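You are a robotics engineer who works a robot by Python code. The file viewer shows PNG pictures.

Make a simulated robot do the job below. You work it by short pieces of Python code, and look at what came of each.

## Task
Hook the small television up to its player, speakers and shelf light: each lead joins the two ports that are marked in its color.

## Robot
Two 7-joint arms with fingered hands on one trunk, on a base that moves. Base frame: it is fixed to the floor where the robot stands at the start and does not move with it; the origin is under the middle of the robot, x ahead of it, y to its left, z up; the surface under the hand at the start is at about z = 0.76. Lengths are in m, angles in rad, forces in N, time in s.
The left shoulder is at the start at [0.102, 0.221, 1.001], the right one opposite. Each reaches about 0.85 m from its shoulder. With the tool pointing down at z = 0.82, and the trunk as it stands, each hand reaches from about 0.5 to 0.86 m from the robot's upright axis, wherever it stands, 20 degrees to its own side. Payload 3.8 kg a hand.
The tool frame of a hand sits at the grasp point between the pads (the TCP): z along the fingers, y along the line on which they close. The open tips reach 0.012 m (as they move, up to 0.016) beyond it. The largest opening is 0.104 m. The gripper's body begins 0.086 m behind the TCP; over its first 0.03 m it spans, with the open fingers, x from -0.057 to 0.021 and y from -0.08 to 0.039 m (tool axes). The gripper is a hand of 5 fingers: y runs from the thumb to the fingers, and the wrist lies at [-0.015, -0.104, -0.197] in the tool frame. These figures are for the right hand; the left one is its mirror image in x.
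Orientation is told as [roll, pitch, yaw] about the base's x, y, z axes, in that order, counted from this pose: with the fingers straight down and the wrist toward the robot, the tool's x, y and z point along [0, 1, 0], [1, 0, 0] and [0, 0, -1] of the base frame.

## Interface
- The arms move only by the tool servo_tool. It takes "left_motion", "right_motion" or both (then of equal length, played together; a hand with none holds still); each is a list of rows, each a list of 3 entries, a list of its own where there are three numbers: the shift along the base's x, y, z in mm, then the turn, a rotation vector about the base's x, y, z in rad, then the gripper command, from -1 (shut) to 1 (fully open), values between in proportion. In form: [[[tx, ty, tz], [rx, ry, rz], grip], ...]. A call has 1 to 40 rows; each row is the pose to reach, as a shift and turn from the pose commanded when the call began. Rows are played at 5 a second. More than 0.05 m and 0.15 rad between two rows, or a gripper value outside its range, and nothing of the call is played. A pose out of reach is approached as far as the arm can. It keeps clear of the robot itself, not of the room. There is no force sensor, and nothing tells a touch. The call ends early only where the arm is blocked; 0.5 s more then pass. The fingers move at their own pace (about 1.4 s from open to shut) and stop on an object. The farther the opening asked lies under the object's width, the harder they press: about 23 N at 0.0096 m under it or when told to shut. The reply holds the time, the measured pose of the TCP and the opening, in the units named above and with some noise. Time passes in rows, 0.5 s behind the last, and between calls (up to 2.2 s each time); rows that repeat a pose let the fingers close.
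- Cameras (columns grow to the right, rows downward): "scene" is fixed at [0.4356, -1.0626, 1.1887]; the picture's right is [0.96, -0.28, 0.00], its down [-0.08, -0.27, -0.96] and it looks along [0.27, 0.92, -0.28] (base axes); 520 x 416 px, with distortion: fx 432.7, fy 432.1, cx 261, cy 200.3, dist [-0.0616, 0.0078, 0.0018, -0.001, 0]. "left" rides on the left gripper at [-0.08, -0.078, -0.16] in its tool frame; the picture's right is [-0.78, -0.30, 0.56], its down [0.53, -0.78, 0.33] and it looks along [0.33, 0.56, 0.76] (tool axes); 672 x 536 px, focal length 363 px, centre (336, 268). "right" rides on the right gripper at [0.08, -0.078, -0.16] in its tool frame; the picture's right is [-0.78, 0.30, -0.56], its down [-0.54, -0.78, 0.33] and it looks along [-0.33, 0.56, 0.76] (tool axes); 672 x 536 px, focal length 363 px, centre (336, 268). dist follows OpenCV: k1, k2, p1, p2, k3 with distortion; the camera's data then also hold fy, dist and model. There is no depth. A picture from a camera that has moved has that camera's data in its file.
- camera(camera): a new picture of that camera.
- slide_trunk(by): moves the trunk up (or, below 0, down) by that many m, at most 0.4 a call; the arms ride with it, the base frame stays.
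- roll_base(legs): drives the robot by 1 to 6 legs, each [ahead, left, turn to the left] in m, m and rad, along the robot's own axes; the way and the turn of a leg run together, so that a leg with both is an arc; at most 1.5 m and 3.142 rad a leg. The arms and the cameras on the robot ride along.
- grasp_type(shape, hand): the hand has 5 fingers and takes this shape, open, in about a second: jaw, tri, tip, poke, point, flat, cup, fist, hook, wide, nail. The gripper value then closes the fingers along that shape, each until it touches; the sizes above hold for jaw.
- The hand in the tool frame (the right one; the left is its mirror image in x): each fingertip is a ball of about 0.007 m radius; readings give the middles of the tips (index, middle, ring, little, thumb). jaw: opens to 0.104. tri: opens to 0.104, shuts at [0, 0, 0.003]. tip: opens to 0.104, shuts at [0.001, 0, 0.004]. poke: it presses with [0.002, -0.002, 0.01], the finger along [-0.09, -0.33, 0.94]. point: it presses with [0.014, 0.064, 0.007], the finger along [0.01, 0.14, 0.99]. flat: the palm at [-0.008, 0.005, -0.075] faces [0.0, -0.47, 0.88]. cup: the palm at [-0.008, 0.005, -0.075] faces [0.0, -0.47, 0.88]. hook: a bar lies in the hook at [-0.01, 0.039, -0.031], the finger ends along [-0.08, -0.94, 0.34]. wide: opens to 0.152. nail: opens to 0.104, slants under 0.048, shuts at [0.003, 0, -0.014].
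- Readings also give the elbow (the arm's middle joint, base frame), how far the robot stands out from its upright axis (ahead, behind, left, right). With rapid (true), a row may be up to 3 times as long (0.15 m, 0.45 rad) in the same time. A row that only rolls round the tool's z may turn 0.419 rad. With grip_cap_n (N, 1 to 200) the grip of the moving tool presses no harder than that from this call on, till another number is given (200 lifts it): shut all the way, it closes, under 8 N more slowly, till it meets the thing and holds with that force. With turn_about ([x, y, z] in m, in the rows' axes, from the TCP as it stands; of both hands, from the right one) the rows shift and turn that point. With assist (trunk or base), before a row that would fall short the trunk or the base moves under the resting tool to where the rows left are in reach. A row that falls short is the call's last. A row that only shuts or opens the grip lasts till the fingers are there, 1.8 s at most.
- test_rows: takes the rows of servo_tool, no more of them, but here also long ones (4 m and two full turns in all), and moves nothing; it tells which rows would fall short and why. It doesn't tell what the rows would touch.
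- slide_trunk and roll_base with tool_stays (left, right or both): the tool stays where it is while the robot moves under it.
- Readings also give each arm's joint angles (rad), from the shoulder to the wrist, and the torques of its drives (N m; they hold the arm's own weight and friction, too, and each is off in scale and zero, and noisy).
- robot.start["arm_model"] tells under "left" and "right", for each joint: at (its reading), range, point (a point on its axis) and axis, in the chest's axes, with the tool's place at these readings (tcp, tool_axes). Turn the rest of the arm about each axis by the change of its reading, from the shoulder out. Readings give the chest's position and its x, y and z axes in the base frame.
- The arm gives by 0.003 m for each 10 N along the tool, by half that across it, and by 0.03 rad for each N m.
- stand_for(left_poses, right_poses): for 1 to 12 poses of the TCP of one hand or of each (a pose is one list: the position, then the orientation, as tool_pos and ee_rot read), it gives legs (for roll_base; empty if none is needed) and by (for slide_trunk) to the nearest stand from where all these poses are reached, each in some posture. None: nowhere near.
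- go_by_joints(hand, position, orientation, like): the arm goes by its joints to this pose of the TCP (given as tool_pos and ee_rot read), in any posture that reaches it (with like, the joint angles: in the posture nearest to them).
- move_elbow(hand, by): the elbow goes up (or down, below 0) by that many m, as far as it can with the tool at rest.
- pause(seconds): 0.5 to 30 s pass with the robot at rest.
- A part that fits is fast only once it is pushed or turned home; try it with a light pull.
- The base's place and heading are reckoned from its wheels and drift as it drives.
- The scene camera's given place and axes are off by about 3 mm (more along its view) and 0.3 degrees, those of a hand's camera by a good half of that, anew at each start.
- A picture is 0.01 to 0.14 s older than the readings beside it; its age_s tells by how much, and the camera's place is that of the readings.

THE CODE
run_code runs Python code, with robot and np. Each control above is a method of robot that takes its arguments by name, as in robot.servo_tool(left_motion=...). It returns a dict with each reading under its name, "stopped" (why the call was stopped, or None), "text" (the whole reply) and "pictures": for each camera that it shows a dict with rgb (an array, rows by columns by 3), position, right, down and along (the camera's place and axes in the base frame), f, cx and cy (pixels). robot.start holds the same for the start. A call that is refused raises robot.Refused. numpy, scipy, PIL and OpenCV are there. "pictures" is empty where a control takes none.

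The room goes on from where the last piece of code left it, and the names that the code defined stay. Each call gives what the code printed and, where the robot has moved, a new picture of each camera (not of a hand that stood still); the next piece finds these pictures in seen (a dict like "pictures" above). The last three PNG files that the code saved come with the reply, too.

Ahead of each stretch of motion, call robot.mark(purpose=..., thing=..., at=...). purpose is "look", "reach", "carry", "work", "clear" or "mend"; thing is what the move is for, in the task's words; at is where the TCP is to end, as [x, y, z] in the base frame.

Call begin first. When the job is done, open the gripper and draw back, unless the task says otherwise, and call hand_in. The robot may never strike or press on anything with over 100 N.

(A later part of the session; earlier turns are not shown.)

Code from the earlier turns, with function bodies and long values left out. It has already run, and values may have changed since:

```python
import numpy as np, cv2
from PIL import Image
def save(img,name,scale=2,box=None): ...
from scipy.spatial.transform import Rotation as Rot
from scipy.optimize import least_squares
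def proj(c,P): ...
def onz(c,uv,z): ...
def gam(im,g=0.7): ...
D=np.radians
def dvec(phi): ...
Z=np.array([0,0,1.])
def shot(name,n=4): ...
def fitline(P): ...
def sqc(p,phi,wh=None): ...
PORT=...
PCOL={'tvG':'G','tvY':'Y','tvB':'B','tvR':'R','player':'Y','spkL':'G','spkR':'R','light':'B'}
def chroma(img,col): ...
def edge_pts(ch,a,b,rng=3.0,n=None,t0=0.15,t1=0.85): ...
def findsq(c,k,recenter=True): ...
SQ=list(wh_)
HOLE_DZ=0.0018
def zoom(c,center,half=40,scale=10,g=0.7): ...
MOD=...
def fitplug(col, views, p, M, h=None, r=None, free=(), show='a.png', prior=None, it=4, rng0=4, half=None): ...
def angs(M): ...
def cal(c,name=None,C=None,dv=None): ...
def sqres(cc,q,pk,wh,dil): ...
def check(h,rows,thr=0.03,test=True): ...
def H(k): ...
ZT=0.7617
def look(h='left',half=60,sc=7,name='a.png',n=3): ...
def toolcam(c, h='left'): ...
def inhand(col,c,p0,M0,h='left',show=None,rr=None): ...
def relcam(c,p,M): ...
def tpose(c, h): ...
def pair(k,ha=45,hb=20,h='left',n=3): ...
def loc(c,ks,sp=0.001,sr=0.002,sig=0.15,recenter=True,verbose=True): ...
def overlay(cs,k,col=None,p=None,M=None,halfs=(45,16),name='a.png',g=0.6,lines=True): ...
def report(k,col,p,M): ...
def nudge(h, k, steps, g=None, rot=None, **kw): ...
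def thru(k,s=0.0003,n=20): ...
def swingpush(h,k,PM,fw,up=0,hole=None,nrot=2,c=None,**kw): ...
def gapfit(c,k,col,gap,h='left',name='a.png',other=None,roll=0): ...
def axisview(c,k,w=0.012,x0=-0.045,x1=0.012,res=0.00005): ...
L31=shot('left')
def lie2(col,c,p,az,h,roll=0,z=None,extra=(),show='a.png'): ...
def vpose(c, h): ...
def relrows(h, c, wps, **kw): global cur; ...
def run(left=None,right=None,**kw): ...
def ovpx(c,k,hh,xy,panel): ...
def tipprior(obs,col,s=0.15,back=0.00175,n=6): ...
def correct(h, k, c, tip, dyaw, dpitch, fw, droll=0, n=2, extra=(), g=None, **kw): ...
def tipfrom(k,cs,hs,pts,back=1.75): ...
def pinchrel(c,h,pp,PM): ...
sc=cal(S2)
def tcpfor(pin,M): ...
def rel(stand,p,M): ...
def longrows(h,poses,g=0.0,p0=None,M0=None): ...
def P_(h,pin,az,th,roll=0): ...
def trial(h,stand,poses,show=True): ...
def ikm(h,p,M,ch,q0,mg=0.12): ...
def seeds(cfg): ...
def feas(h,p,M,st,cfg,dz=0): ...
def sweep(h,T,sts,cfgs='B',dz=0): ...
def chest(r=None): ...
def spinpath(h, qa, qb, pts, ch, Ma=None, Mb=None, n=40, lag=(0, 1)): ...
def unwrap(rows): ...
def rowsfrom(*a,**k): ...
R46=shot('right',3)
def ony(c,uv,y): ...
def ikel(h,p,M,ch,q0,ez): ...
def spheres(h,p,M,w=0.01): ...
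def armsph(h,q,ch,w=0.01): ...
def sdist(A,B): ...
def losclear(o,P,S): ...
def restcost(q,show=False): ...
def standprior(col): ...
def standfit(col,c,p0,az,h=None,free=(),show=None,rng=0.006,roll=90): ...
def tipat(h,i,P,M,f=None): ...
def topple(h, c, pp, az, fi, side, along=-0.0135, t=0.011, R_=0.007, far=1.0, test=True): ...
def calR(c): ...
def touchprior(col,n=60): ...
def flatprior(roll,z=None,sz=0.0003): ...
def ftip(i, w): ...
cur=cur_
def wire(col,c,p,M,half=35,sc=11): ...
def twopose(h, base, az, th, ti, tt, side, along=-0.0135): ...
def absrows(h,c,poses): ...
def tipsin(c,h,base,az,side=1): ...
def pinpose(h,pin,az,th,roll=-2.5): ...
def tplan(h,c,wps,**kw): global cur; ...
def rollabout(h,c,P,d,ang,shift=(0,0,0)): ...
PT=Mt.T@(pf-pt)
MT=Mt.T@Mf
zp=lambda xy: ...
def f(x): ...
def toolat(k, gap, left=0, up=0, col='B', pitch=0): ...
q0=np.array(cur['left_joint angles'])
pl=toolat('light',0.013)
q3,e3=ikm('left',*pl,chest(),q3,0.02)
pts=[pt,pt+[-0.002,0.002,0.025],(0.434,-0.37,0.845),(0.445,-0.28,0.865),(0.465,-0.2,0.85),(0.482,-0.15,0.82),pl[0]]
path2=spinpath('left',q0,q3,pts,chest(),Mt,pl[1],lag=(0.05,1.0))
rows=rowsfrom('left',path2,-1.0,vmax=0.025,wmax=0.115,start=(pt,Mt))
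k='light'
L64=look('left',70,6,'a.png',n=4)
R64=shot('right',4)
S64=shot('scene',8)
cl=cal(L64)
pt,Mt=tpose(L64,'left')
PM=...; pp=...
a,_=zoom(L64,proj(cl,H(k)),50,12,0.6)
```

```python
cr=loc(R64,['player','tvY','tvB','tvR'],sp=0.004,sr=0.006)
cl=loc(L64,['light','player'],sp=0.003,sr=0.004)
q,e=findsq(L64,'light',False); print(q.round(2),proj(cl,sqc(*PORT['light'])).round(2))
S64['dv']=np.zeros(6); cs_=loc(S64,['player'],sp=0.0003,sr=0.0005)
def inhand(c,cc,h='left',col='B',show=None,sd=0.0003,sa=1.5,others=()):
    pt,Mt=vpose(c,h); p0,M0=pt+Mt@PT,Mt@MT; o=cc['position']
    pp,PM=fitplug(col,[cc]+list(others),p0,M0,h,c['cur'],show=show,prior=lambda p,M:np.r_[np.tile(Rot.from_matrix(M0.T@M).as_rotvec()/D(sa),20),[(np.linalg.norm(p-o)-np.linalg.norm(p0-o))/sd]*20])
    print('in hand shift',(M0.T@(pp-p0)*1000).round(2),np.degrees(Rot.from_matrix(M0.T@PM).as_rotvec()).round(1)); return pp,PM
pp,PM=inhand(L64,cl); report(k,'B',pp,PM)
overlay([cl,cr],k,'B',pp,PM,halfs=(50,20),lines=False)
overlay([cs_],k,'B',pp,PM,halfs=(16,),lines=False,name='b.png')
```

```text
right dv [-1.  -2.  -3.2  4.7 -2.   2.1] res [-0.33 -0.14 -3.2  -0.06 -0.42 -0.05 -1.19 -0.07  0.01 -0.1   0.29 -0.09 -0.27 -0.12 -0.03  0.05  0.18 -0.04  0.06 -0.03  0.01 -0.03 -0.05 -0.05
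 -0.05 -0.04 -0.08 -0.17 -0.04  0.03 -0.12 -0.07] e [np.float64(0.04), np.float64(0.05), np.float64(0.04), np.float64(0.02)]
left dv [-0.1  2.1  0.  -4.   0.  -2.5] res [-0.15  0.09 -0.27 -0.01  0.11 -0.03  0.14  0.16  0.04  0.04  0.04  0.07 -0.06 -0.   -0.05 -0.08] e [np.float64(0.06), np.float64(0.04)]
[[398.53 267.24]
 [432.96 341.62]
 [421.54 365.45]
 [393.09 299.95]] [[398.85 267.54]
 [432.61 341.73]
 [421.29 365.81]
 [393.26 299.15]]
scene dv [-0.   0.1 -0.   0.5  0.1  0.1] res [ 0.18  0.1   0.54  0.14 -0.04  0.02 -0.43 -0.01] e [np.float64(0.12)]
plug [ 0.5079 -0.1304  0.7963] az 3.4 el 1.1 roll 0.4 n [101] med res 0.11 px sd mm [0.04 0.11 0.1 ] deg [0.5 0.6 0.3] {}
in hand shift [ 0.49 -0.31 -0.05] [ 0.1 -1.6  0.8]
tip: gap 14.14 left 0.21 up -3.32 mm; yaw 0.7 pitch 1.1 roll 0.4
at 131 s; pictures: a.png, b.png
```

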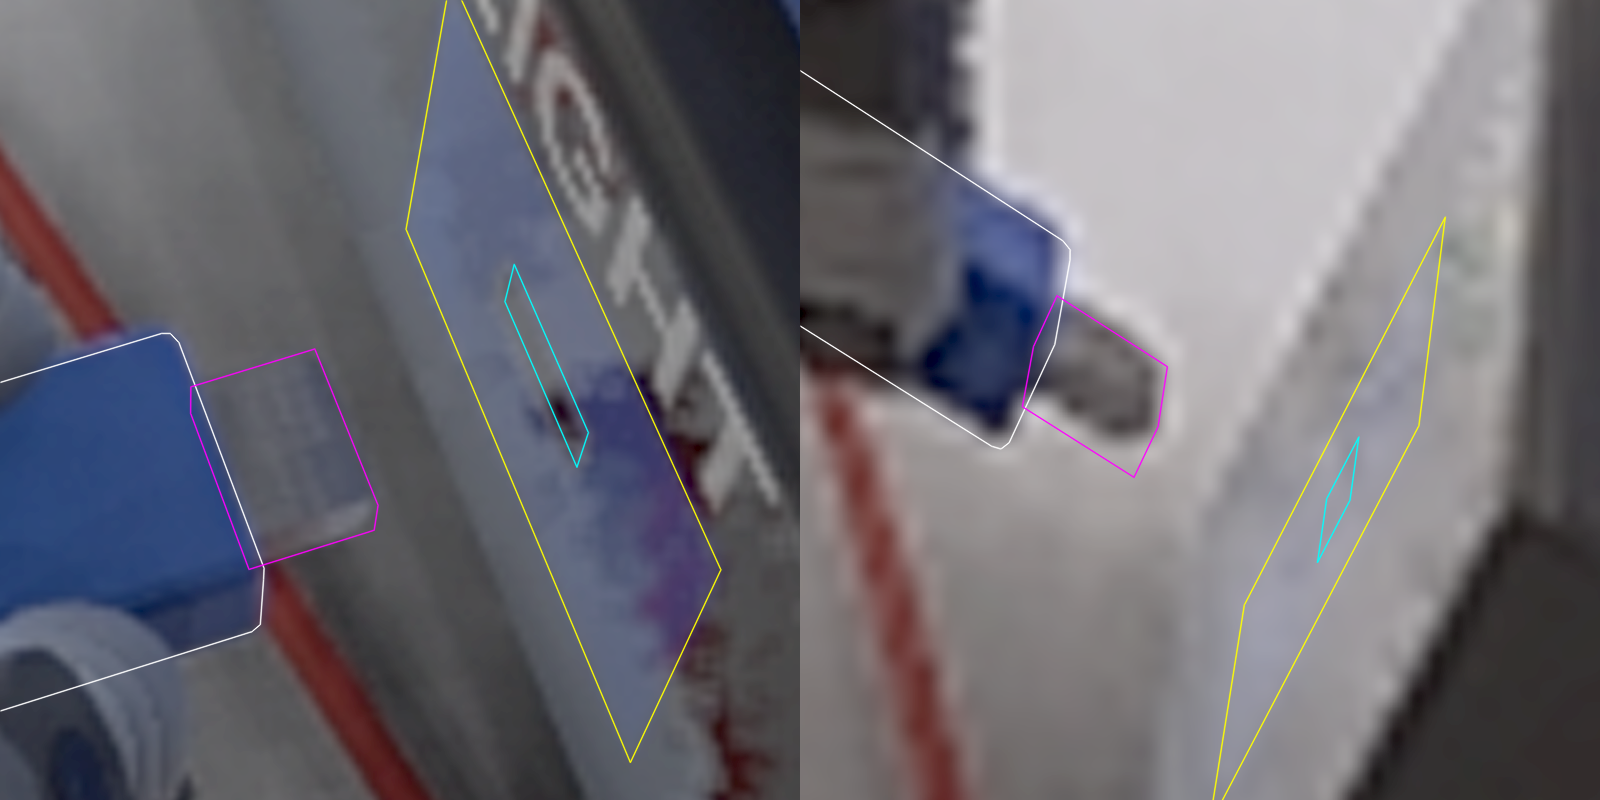

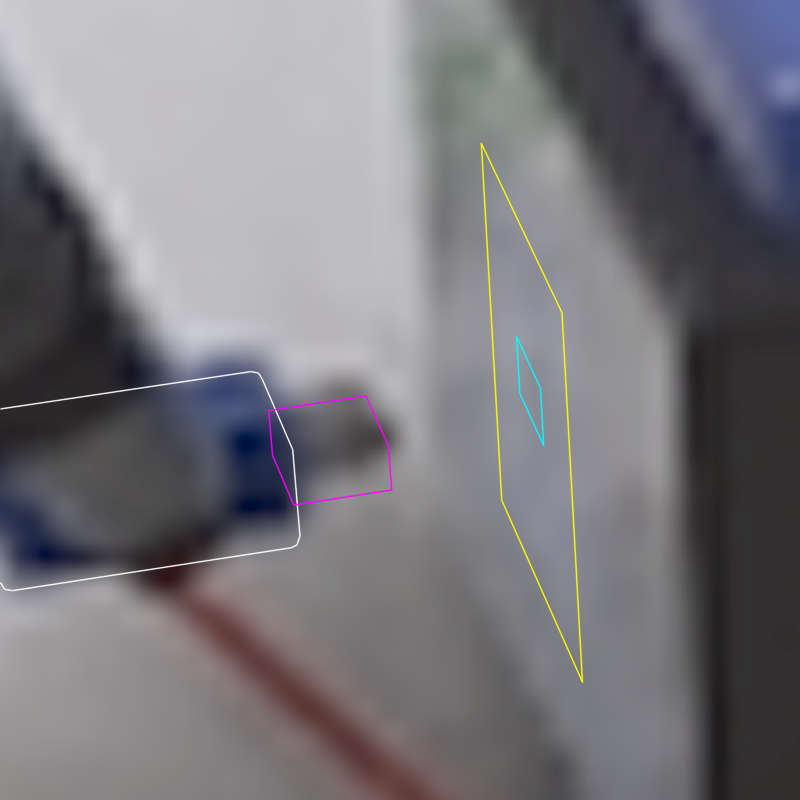

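```python
def tipfit(c,k,col,pp,PM,show=False):
    # shift of the plug (in the picture, as mm up / forward) by its visible coloured front part
    m=MOD[col]; ch=chroma(c['rgb'],col); d=dvec(PORT[k][1])
    out=[]
    for x in (-0.0035,):
        P=pp+PM@[x,0,0]; zs=np.arange(-0.016,0.016,0.0002); uv=proj(c,P+zs[:,None]*Z).astype(np.float32)
        pr=np.mean([cv2.remap(ch.astype(np.float32),*(proj(c,P+PM[:,0]*dx+zs[:,None]*Z).astype(np.float32).T[:,None,:]),cv2.INTER_CUBIC)[0] for dx in(-0.001,0,0.001)],0)
        b=np.minimum(pr[:10].mean(),pr[-10:].mean()); th=(np.percentile(pr,75)+b)/2; i=np.nonzero(pr>th)[0]; out.append((zs[i[0]]*1000,zs[i[-1]]*1000,(zs[i[0]]+zs[i[-1]])*500))
    return np.round(out,2)
cr=loc(R64,['tvY','tvB','tvR'],sp=0.003,sr=0.004)
for c in(cr,cs_): print(tipfit(c,k,'B',pp,PM))
p2_,M2_=inhand(L64,cl,sd=0.01,others=[cr,cs_],show='a.png'); report(k,'B',p2_,M2_)
# tongue tip by hand
cr=loc(R64,['player','tvY','tvB','tvR'],sp=0.004,sr=0.006,verbose=False)
print(tipfit(cr,k,'B',pp,PM))
```

```text
right dv [ 0.  -0.6 -0.1  1.7  0.1 -0.6] res [ 0.09 -0.08  0.22 -0.07 -0.21 -0.13 -0.12  0.03  0.2  -0.02  0.04 -0.01  0.01 -0.06 -0.09 -0.07 -0.09 -0.04 -0.04 -0.14 -0.11 -0.01 -0.1  -0.08] e [np.float64(0.05), np.float64(0.04), np.float64(0.02)]
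[[-7.  11.6  2.3]]
[[-7.2 14.   3.4]]
plug [ 0.508  -0.1305  0.7981] az 3.0 el 6.4 roll 0.1 n [102, 36, 20] med res 0.12 px sd mm [0.06 0.18 0.37] deg [0.5 0.9 0.3] {}
in hand shift [ 0.56 -0.35  1.78] [-0.2 -6.9  0.4]
tip: gap 14.10 left 0.09 up -0.66 mm; yaw 0.3 pitch 6.4 roll 0.1
[[-7.2 10.4  1.6]]
at 131 s; pictures: a.png
```

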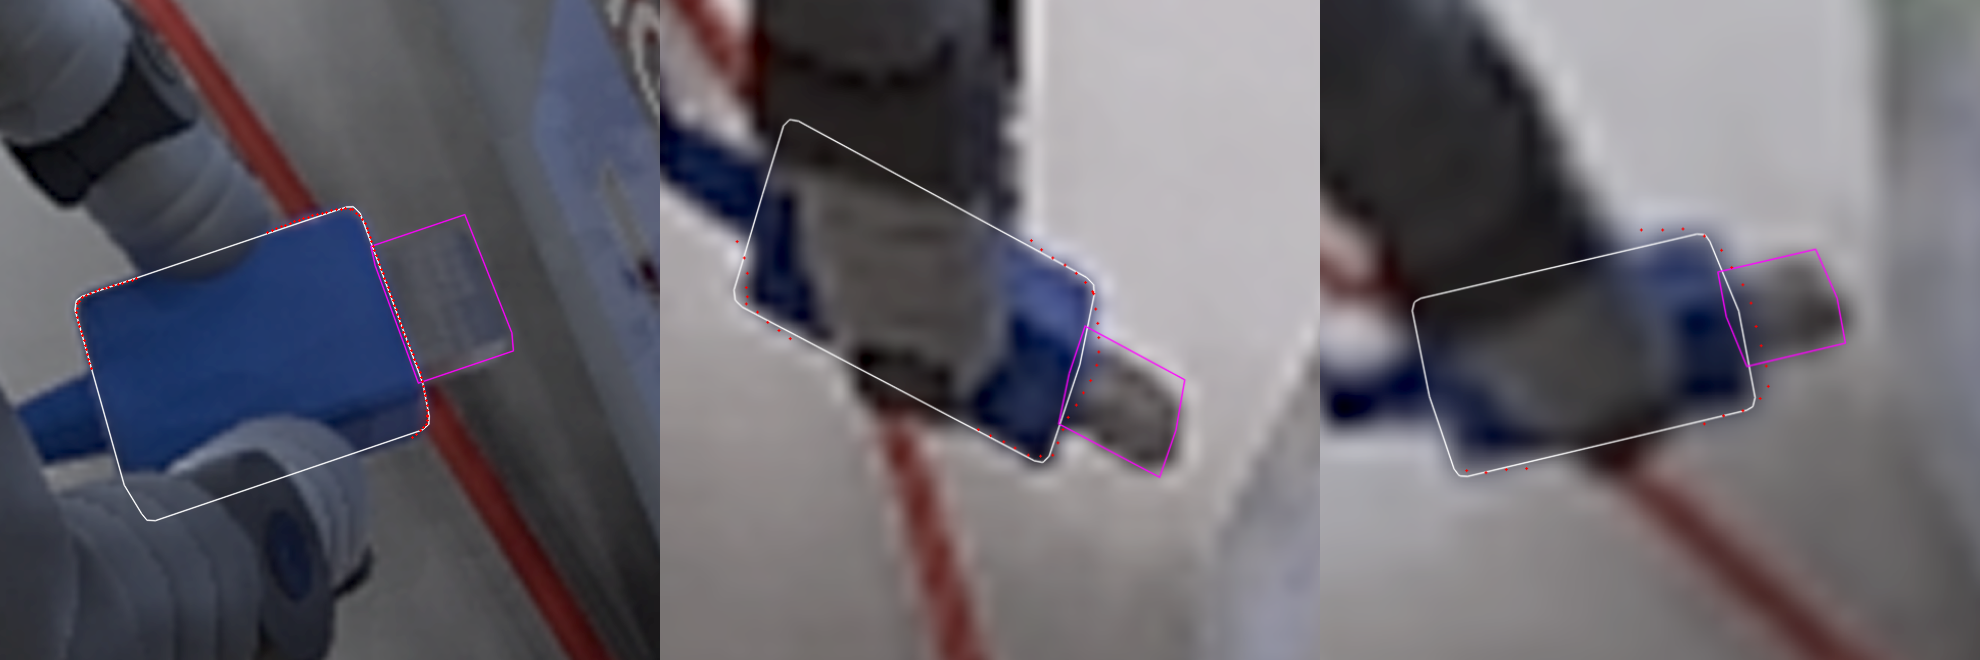

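```python
for xy in[(0,685),(735,632)]:
    P=onz(cal(L31),zp(xy),ZT); print(P,(P-H(k))@dvec(2.7)*1000)
cl=loc(L64,['light','player'],sp=0.003,sr=0.004,verbose=False)
robot.mark(purpose='work',thing='blue plug into the shelf light',at=[0.517,-0.130,0.805])
correct('left',k,L64,(14.1,0.1,-0.7),0.3,5.0,11.0,n=3)
L65=shot('left',4); R65=shot('right',4); S65=shot('scene',8)
def three(L,R,S,k,col,lk,rk=('tvY','tvB','tvR'),h='left',prev=None,sa=3):
    cl=loc(L,list(lk),sp=0.003,sr=0.004); oth=[]
    if R is not None: oth.append(loc(R,list(rk),sp=0.003,sr=0.004,verbose=False))
    if S is not None: oth.append(cal(S))
    pp,PM=inhand(L,cl,h,col,sd=0.003,sa=sa,others=oth,show='a.png'); report(k,col,pp,PM); return pp,PM,cl,oth
pt,Mt=vpose(L64,'left'); PT=Mt.T@(p2_-pt); MT=Mt.T@M2_
pp,PM,cl,oth=three(L65,R65,S65,k,'B',['light','player'])
overlay([cl,oth[0]],k,'B',pp,PM,halfs=(40,16),lines=False,name='b.png')
```

```text
[ 0.5315 -0.1174  0.7617] 1.038234902514966
[ 0.5349 -0.1785  0.7617] 1.5273997245922548
t 132.4 stopped None
left [ 0.5031 -0.1316  0.8063] [-0.48   0.039  1.651] w 0.0156 q [ 2.5   0.84 -2.22  2.38 -1.88  1.78  0.11] tau [10.03 -2.39  6.05 -2.15 -0.49  0.76  0.03]
["left joints allow a turn about the tool's z of: [0.349, -3.665]"]
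 meas-cmd [-1.9  1.4 -0.4 -6.9 -2.8  9.8]
left dv [ -0.8   2.7   1.5 -10.1  -1.6   0.4] res [-0.01 -0.07 -0.04  0.03  0.38  0.23  0.45  0.21 -0.08 -0.12 -0.07 -0.04 -0.16  0.03 -0.21 -0.09] e [np.float64(0.07), np.float64(0.03)]
plug [ 0.5195 -0.1295  0.8009] az 4.0 el 2.5 roll -0.8 n [110, 37, 15] med res 0.13 px sd mm [0.07 0.17 0.36] deg [1.  0.8 0.4] {}
in hand shift [ 0.1  -0.68  2.07] [-0.8 -0.5  0.9]
tip: gap 2.52 left 0.65 up 1.48 mm; yaw 1.3 pitch 2.5 roll -0.8
at 133 s; pictures: scene, left, a.png, b.png
```

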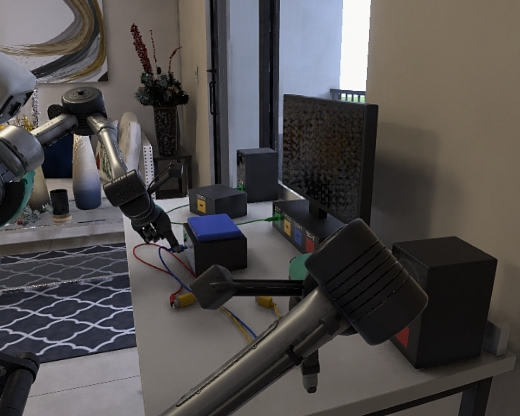

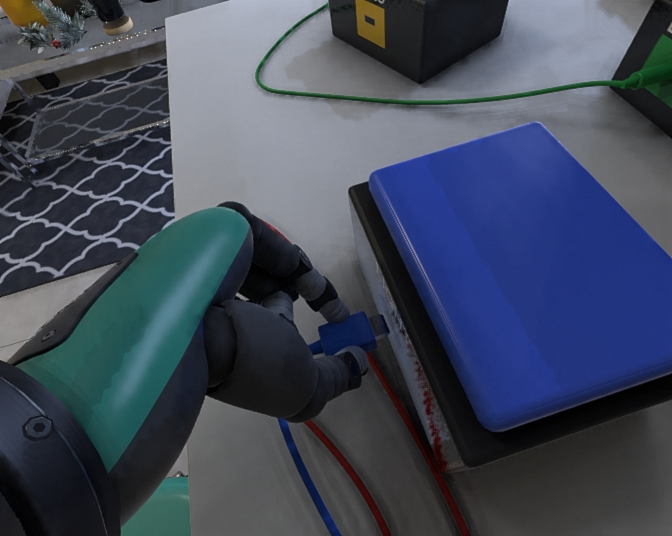

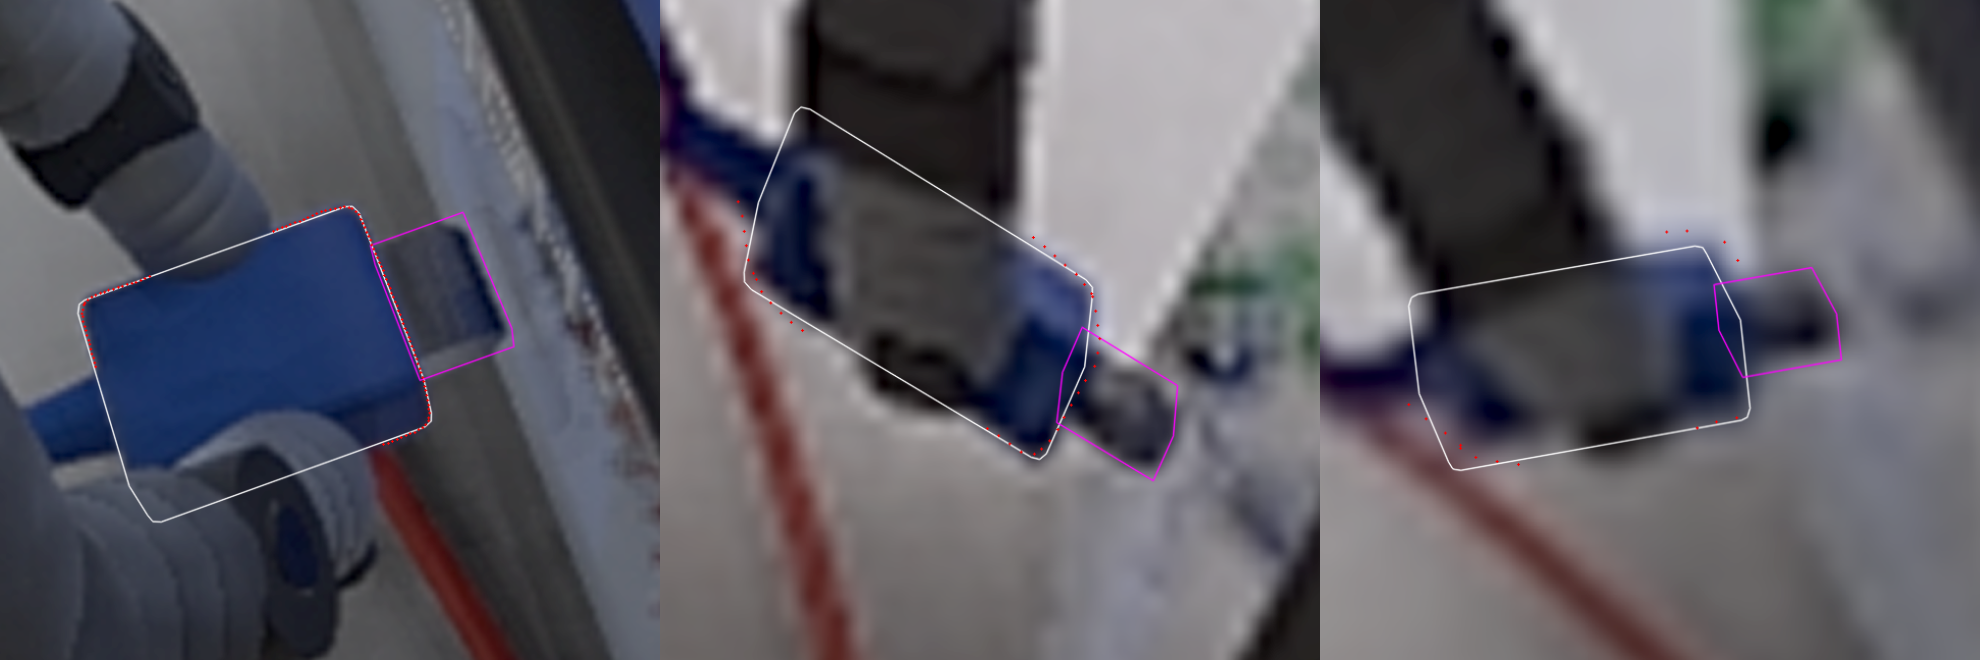

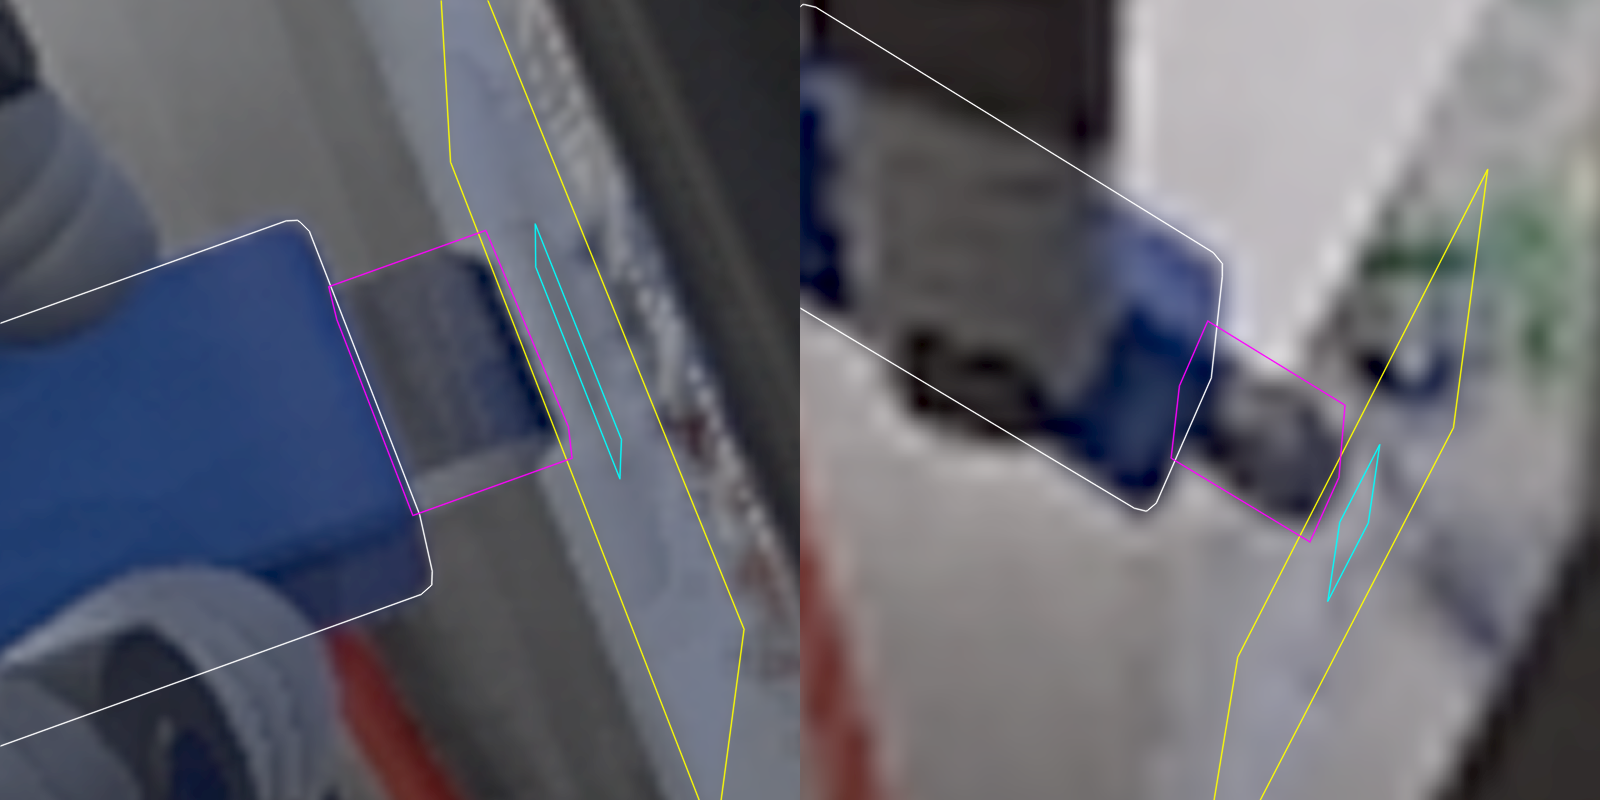

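```python
def gray(c): return c['rgb'].astype(np.float32)@np.array([0.3,0.5,0.2],np.float32)
def seg3(c,img,a,b,z):
    P=edge_pts(img,np.array(a,float),np.array(b,float),rng=3.0)[0]; return np.array([onz(c,uv,z) for uv in P[[0,len(P)//2,-1]]]),P
save(gam(L64['rgb'],0.6),'a.png',4,(340,100,672,500))
save(gam(R65['rgb'],0.6),'b.png',8,(170,10,320,160))
```

```text
at 133 s; pictures: a.png, b.png
```

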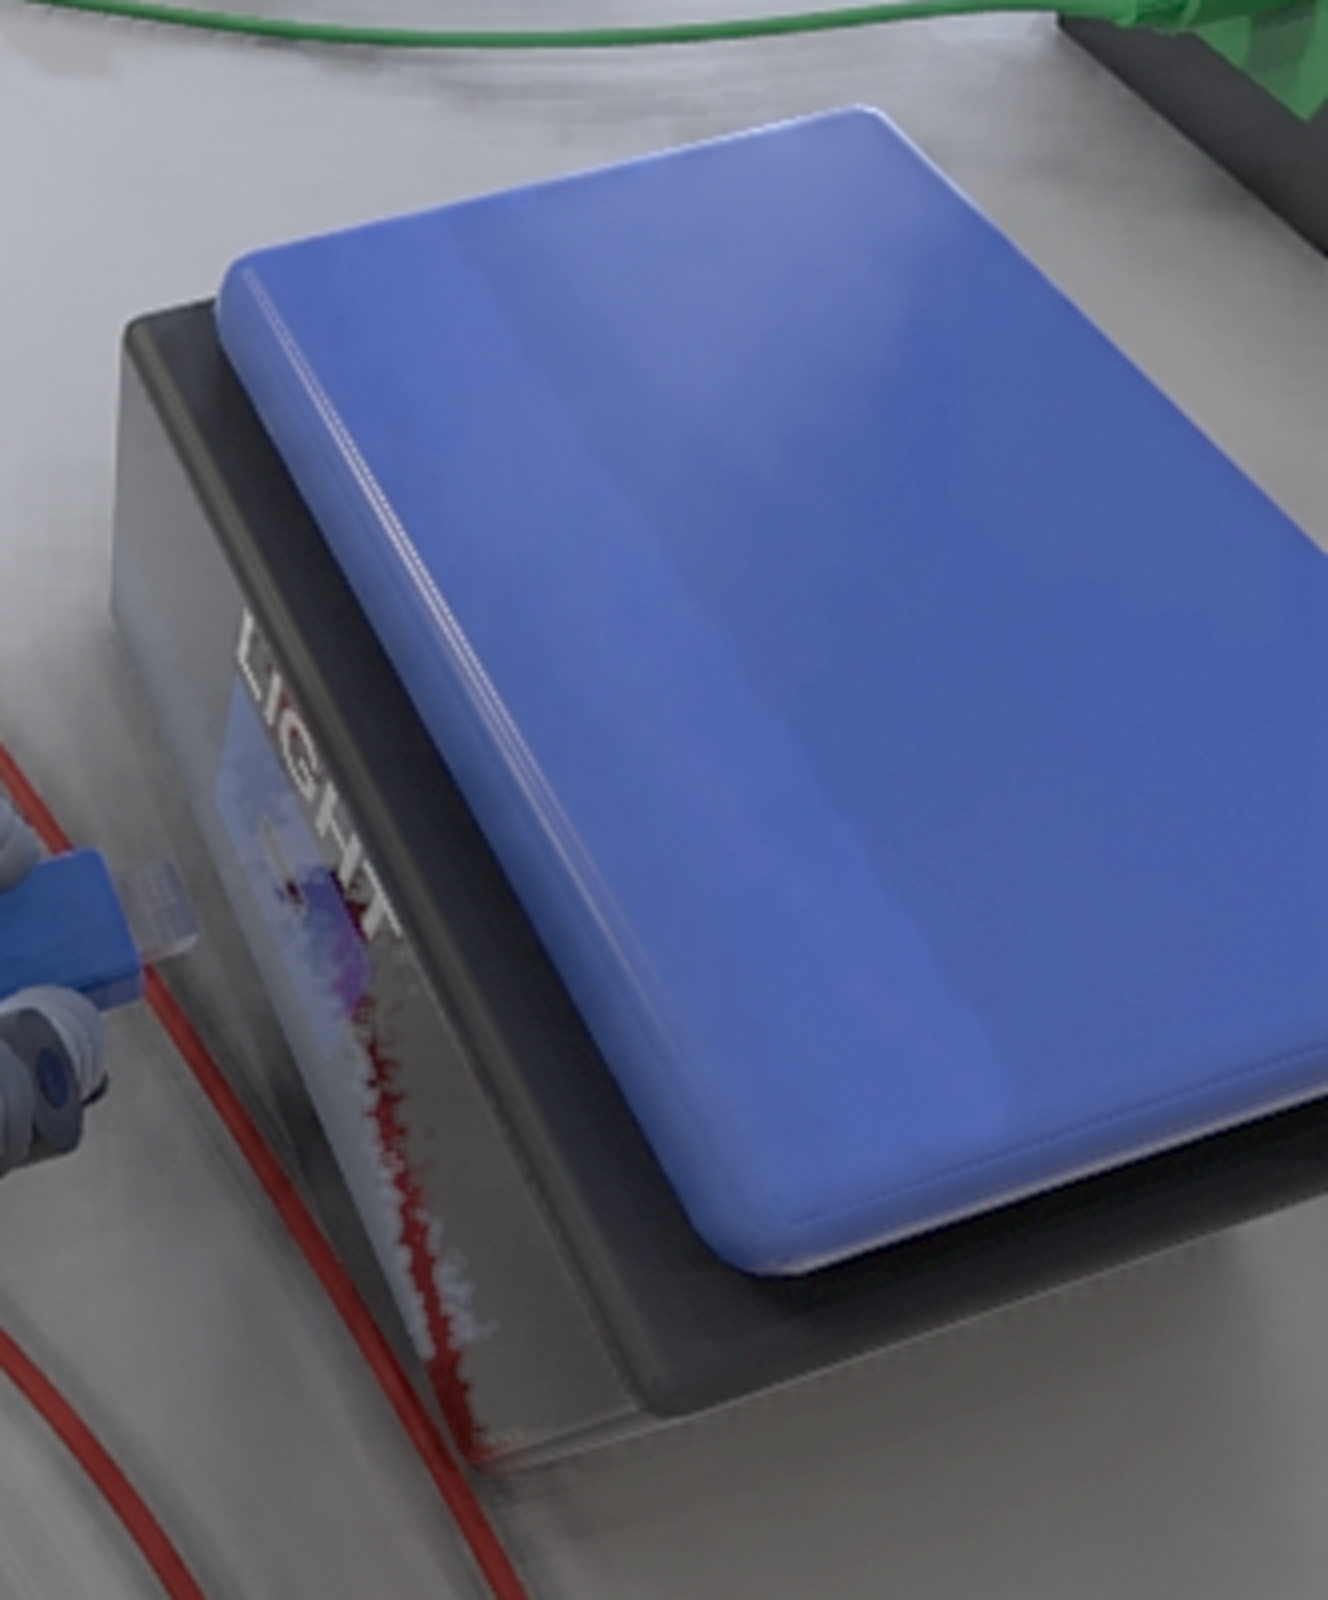

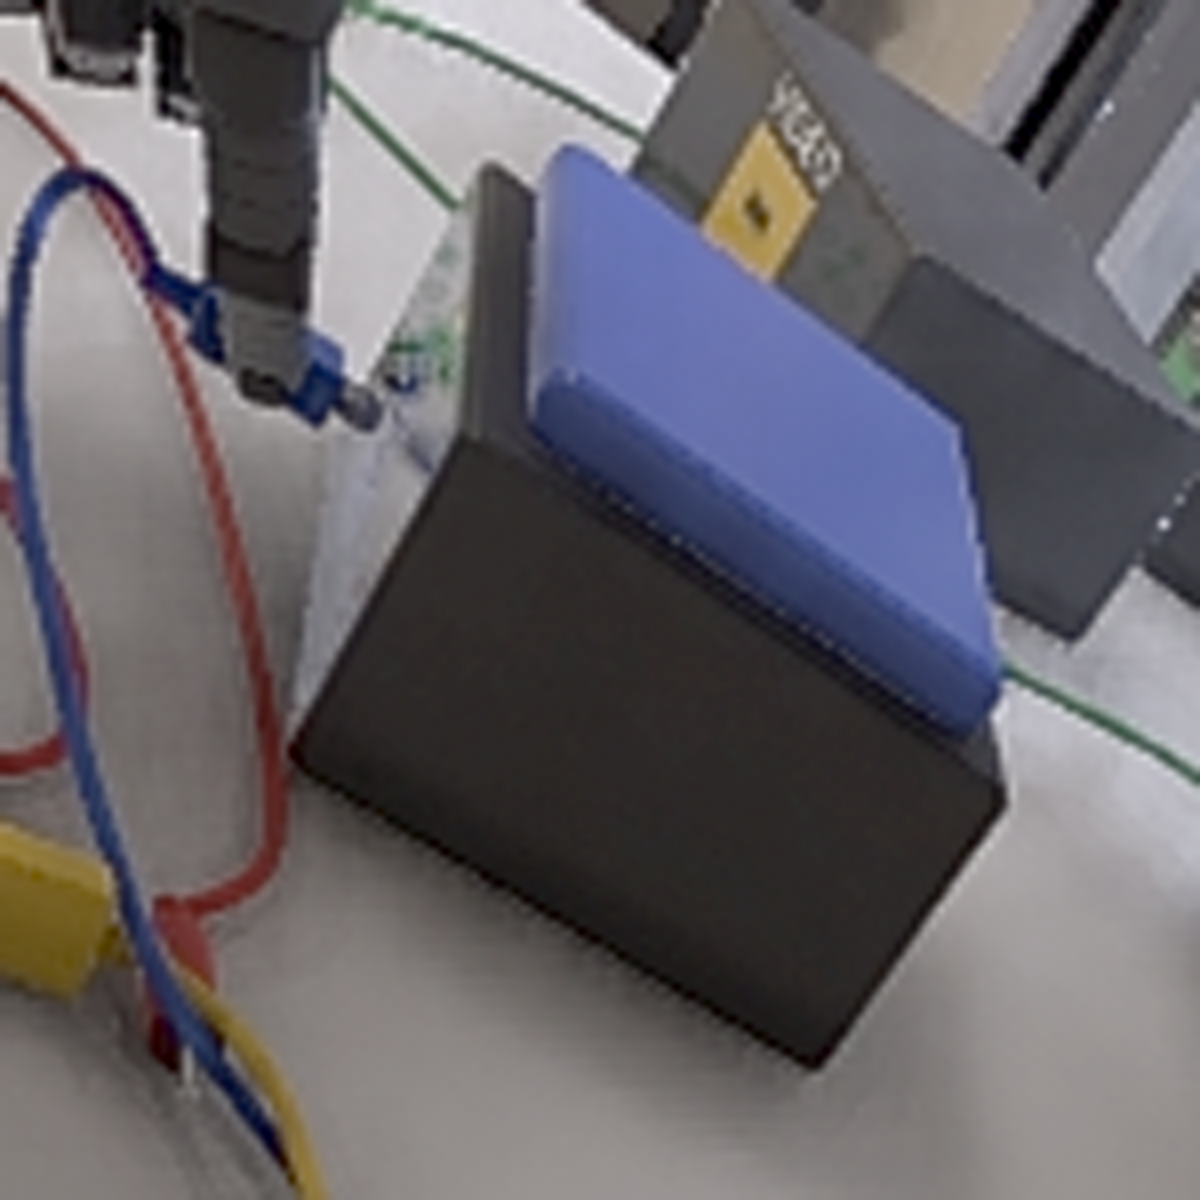

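```python
c64=loc(L64,['light','player'],sp=0.003,sr=0.004,verbose=False)
zz=lambda xy:(np.array(xy)+0.5)/4-0.5+[340,100]
PLATE=[]
for a,b,z in[((225,345),(690,1215),0.842),((800,1272),(1320,1095),0.842),((260,255),(845,105),0.851),((890,120),(1320,548),0.851)]:
    P=edge_pts(chroma(L64['rgb'],'B'),zz(a),zz(b),rng=4)[0]; l,e=fitline(P); A_=[p-l[:2]*(p@l[:2]+l[2]) for p in(P[0],P[-1])]; PLATE.append([onz(c64,uv,z) for uv in A_]); print(np.round(PLATE[-1],4).tolist(),round(e,2))
def locedges(c,edges,chan,ks=(),sp=0.003,sr=0.004,sig=0.15,rng=6):
    c.pop('dv',None); qs=[findsq(c,k_,True) for k_ in ks]; dv=np.zeros(6)
    for it in range(3):
        cc=cal(c,dv=dv); ls=[fitline(edge_pts(ch,*proj(cc,np.array(E)),rng=rng if it==0 else 3.5,t0=0.05,t1=0.95)[0])[0] for E,ch in zip(edges,chan)]
        def f(d):
            cc=cal(c,dv=d); return np.r_[np.concatenate([proj(cc,np.array(E))@l[:2]+l[2] for E,l in zip(edges,ls)]+[sqres(cc,q,PORT[k_],SQ,0.12) for k_,(q,e) in zip(ks,qs)])/sig,d[:3]/sp,d[3:]/sr]
        s=least_squares(f,dv,x_scale=1e-3,loss='soft_l1',f_scale=2); dv=s.x
    c['dv']=dv; print(c['name'],'dv',(dv*1000).round(1),'res',(s.fun[:-6]*sig).round(2)); return cal(c)
c65=locedges(L65,PLATE,[chroma(L65['rgb'],'B')]*4,['player'])
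print('bottom right edge by L64',[onz(c64,zz(a),ZT).round(4) for a in[(490,1468),(600,1437)]])
for c,a,b in[(sc,(197,274),(245,267))]:
    P=edge_pts(gray(c),a,b)[0]; l,e=fitline(P); BE=[onz(c,p-l[:2]*(p@l[:2]+l[2]),ZT) for p in(P[0],P[-1])]; print('by scene',np.round(BE,4),e)
for nm,cc in(('tv',loc(R65,['tvY','tvB','tvR'],sp=0.003,sr=0.004,verbose=False)),):
    P=edge_pts(gray(cc),*proj(cc,np.array(BE)),t0=0,t1=1)[0]; l,e=fitline(P); print('by right',np.round([onz(cc,p-l[:2]*(p@l[:2]+l[2]),ZT) for p in(P[0],P[-1])],4))
```

```text
[[0.5382, -0.0971, 0.842], [0.5423, -0.1763, 0.842]] 0.04
[[0.5577, -0.1946, 0.842], [0.5951, -0.1926, 0.842]] 0.06
[[0.5554, -0.0657, 0.851], [0.6152, -0.0625, 0.851]] 0.03
[[0.6332, -0.0801, 0.851], [0.6356, -0.1333, 0.851]] 0.03
left dv [-1.9  2.2 -0.4 -6.8 -2.9 -1.3] res [ 0.22 -0.07  0.06 -0.09  0.    0.06 -0.12  0.05 -0.03 -0.14  0.01 -0.   -0.07  0.02 -0.11 -0.04]
bottom right edge by L64 [array([ 0.5385, -0.2023,  0.7617]), array([ 0.5539, -0.2023,  0.7617])]
by scene [[ 0.5569 -0.2022  0.7617]
 [ 0.6335 -0.1986  0.7617]] 0.06180997418388756
by right [[ 0.5566 -0.2047  0.7617]
 [ 0.633  -0.2007  0.7617]]
at 133 s; pictures: none, as the robot has not moved
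```

```python
def locR(R):
    return locedges(R,[BE]*3,[gray(R)]*3,['tvY','tvB','tvR'])
for L,R_,S,cl in((L64,R64,S64,c64),(L65,R65,S65,c65)):
    cr=locR(R_); S.pop('dv',None)
    pp,PM=inhand(L,cl,sd=0.005,sa=4,others=[cr,cal(S)],show='a.png'); report(k,'B',pp,PM); pinchrel(L,'left',pp,PM)
    print(tipfit(cr,k,'B',pp,PM),tipfit(cal(S),k,'B',pp,PM))
overlay([cal(S65),cr],k,'B',pp,PM,halfs=(14,16),lines=False,name='b.png')
overlay([c65,c65],k,'B',pp,PM,halfs=(40,20),lines=False,name='c.png')
```

```text
right dv [ 2.9 -2.   1.2  2.7  5.5 -5.2] res [ 0.05 -0.13  0.05 -0.13  0.05 -0.13  0.13 -0.05  0.22 -0.07 -0.17 -0.16 -0.12 -0.03  0.25 -0.02  0.04  0.02  0.06 -0.11 -0.09 -0.1  -0.04 -0.08
 -0.05 -0.07 -0.05 -0.11 -0.1  -0.07]
plug [ 0.5077 -0.1315  0.8005] az 2.9 el 7.4 roll -0.9 n [107, 32, 19] med res 0.13 px sd mm [0.08 0.19 0.38] deg [1.3 0.9 0.4] {}
in hand shift [-0.07 -1.07  2.44] [-1.  -1.  -0.1]
tip: gap 14.45 left -1.00 up 1.90 mm; yaw 0.2 pitch 7.4 roll -0.9
pinch in the plug frame [-14.9   1.4  -0.5] tips [[-14.2, 15.4, -1.1], [-14.2, -13.5, 0.7]]
[[-8.2 10.2  1. ]] [[-8.8 10.2  0.7]]
right dv [ 3.1 -1.7  1.2  2.3  5.7 -5. ] res [ 0.04 -0.11  0.04 -0.11  0.04 -0.11  0.15 -0.03  0.22 -0.07 -0.18 -0.18 -0.13 -0.01  0.29 -0.05  0.09 -0.04  0.07 -0.09 -0.07 -0.09 -0.03 -0.1
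 -0.07 -0.04 -0.05 -0.1  -0.08 -0.1 ]
plug [ 0.5186 -0.1308  0.8033] az 3.8 el 2.9 roll -0.8 n [109, 26, 15] med res 0.11 px sd mm [0.08 0.17 0.38] deg [1.2 0.9 0.4] {}
in hand shift [ 0.11 -0.91  2.7 ] [-0.6 -1.   0.8]
tip: gap 3.48 left -0.59 up 3.92 mm; yaw 1.1 pitch 2.9 roll -0.8
pinch in the plug frame [-15.1   1.5  -0.7] tips [[-14.2, 15.5, -1.4], [-14.6, -13.4, 0.6]]
[[-8. 10.  1.]] [[-8.  10.4  1.2]]
at 133 s; pictures: a.png, b.png, c.png
```

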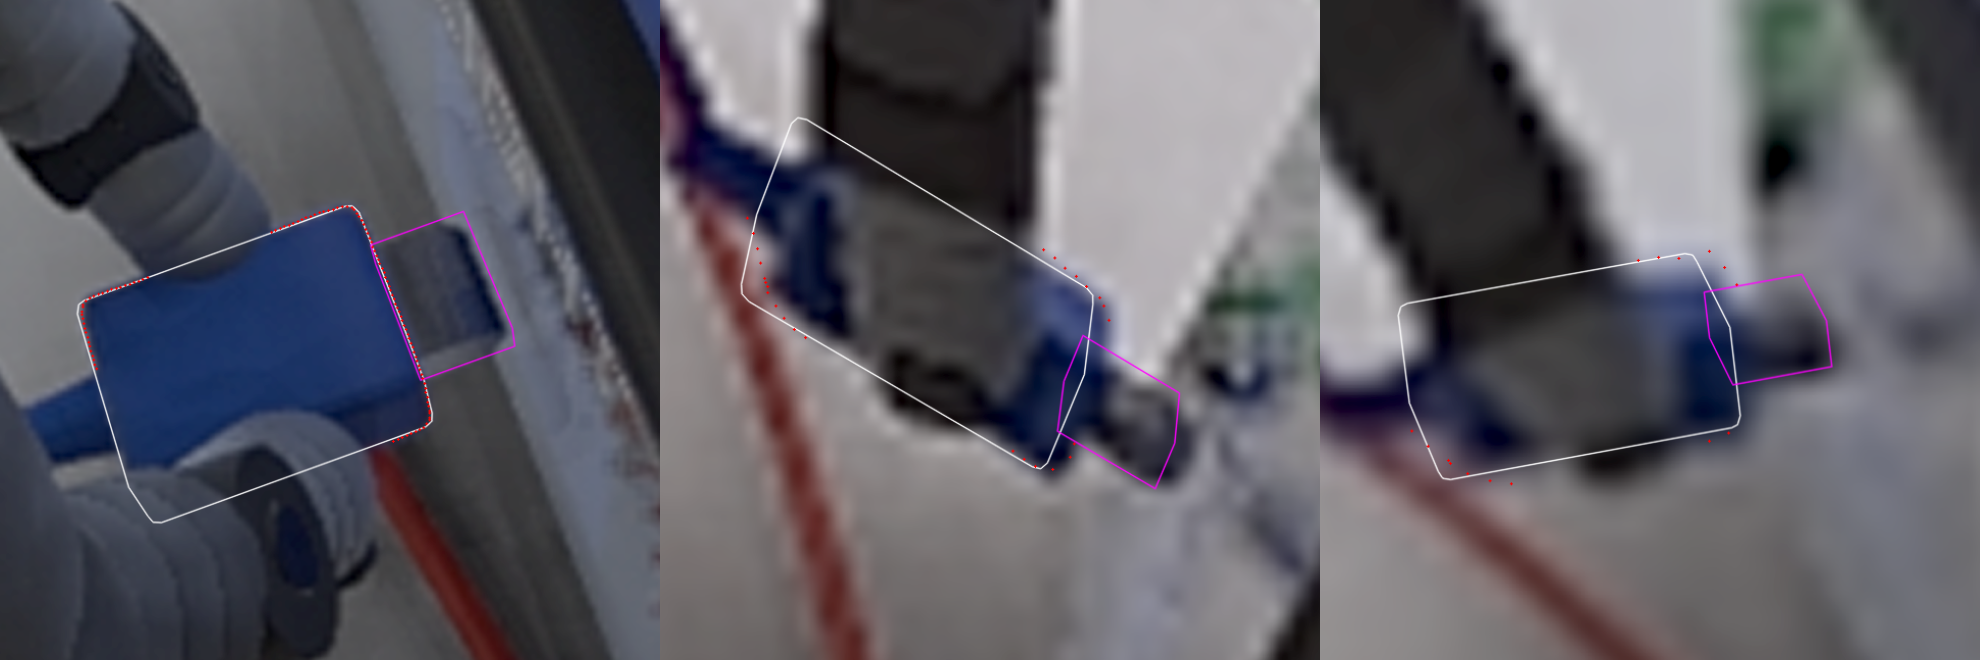

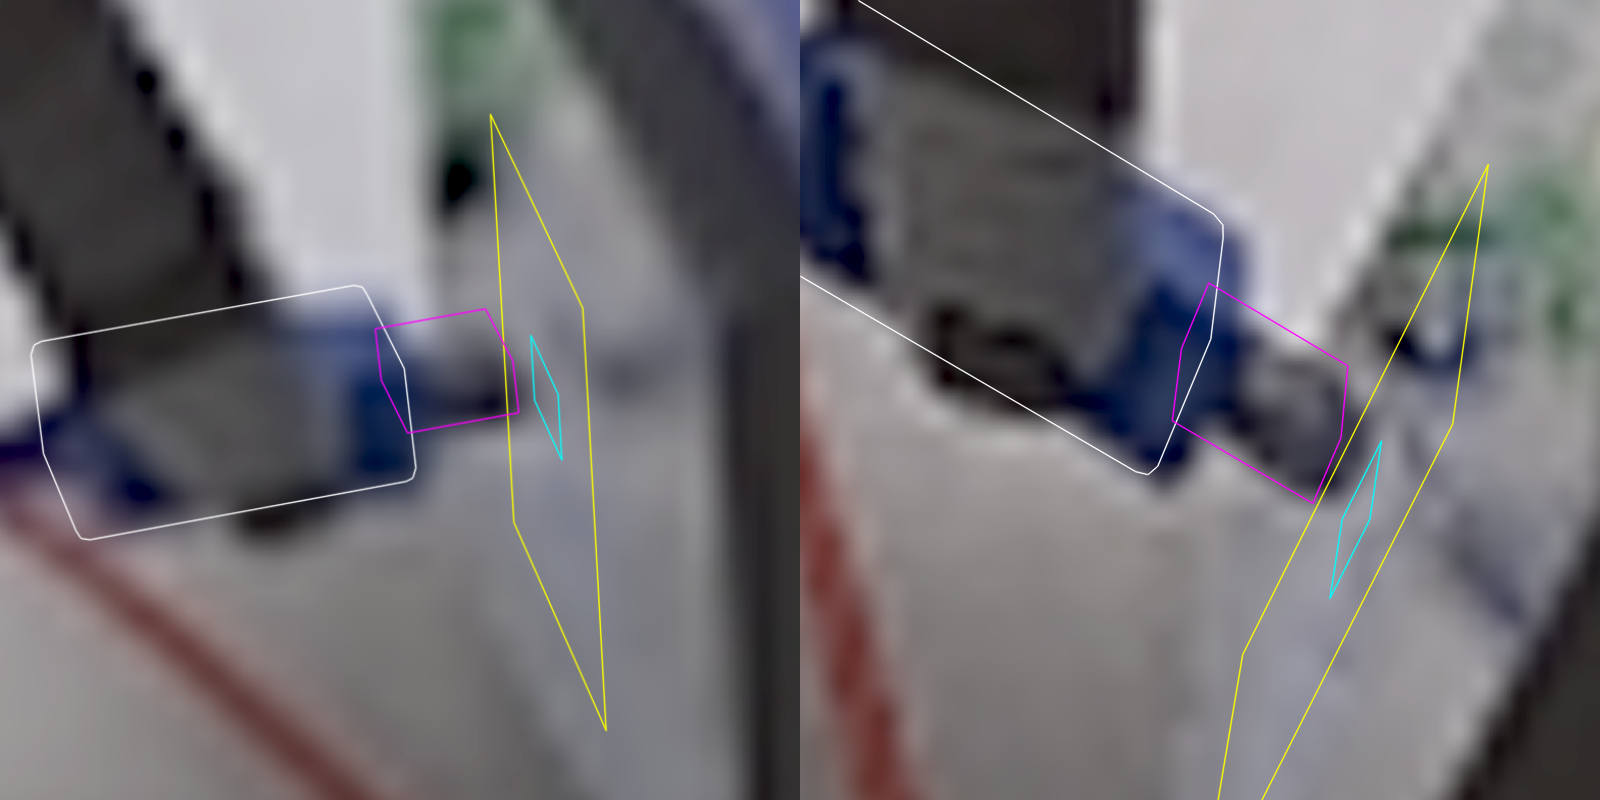

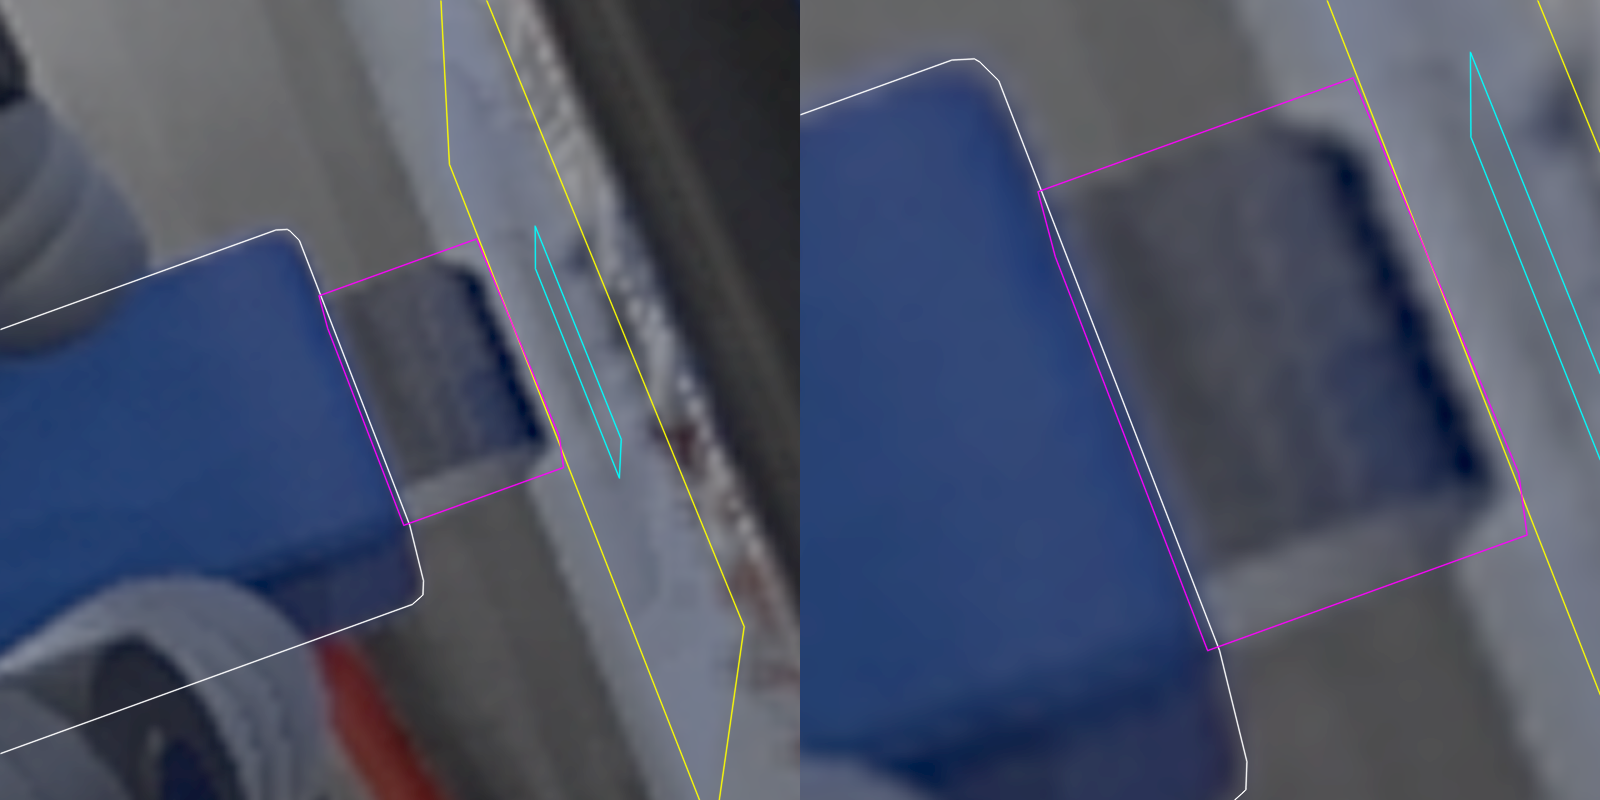

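```python
def faceview(c,k,w=0.09,z0=-0.045,z1=0.045,res=0.0003,col=None):
    u=dvec(PORT[k][1]+90); Zs,U=np.meshgrid(np.arange(z1,z0,-res),np.arange(w,-w,-res),indexing='ij'); P=H(k)+U[...,None]*u+Zs[...,None]*Z
    uv=proj(c,P).astype(np.float32); im=cv2.remap(c['rgb'],uv[...,0],uv[...,1],cv2.INTER_CUBIC)
    ch=chroma(im,col or PCOL[k]); m=ch[100:200,250:350]; e=np.clip((ch-np.percentile(ch,25))/(np.percentile(m,90)-np.percentile(ch,25)+1e-6),0,1)
    out=np.hstack([gam(im,0.6),np.repeat((e*255).astype(np.uint8)[...,None],3,2)]).copy()
    for o in(0,im.shape[1]):
        for cz,wh in((-HOLE_DZ,SQ),(0,(0.013,0.0057))):
            cv2.rectangle(out,(o+int((w-wh[0]/2)/res),int((z1-cz-wh[1]/2)/res)),(o+int((w+wh[0]/2)/res),int((z1-cz+wh[1]/2)/res)),(255,255,0),1)
        out[int((z1+0.7998-ZT)/res),o:o+im.shape[1]:4]=(0,255,0)
    return out
S20=shot('scene',24); R20=shot('right',16)
Image.fromarray(np.vstack([faceview(sc,k),faceview(cal(R46),k),faceview(cal(L31),k),faceview(c64,k)])).save('a.png')
Image.fromarray(np.vstack([faceview(cal(S20),k),faceview(locR(R20),k),faceview(c65,k)])).save('b.png')
```

```text
right dv [ 3.2 -1.8  1.4  2.4  5.7 -5.1] res [ 0.05 -0.14  0.05 -0.14  0.05 -0.14  0.13 -0.02  0.17 -0.08 -0.19 -0.15 -0.11 -0.02  0.25 -0.01  0.02 -0.02  0.05 -0.14 -0.09 -0.05 -0.03 -0.08
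 -0.   -0.06 -0.01 -0.11 -0.09 -0.07]
at 133 s; pictures: a.png, b.png
```

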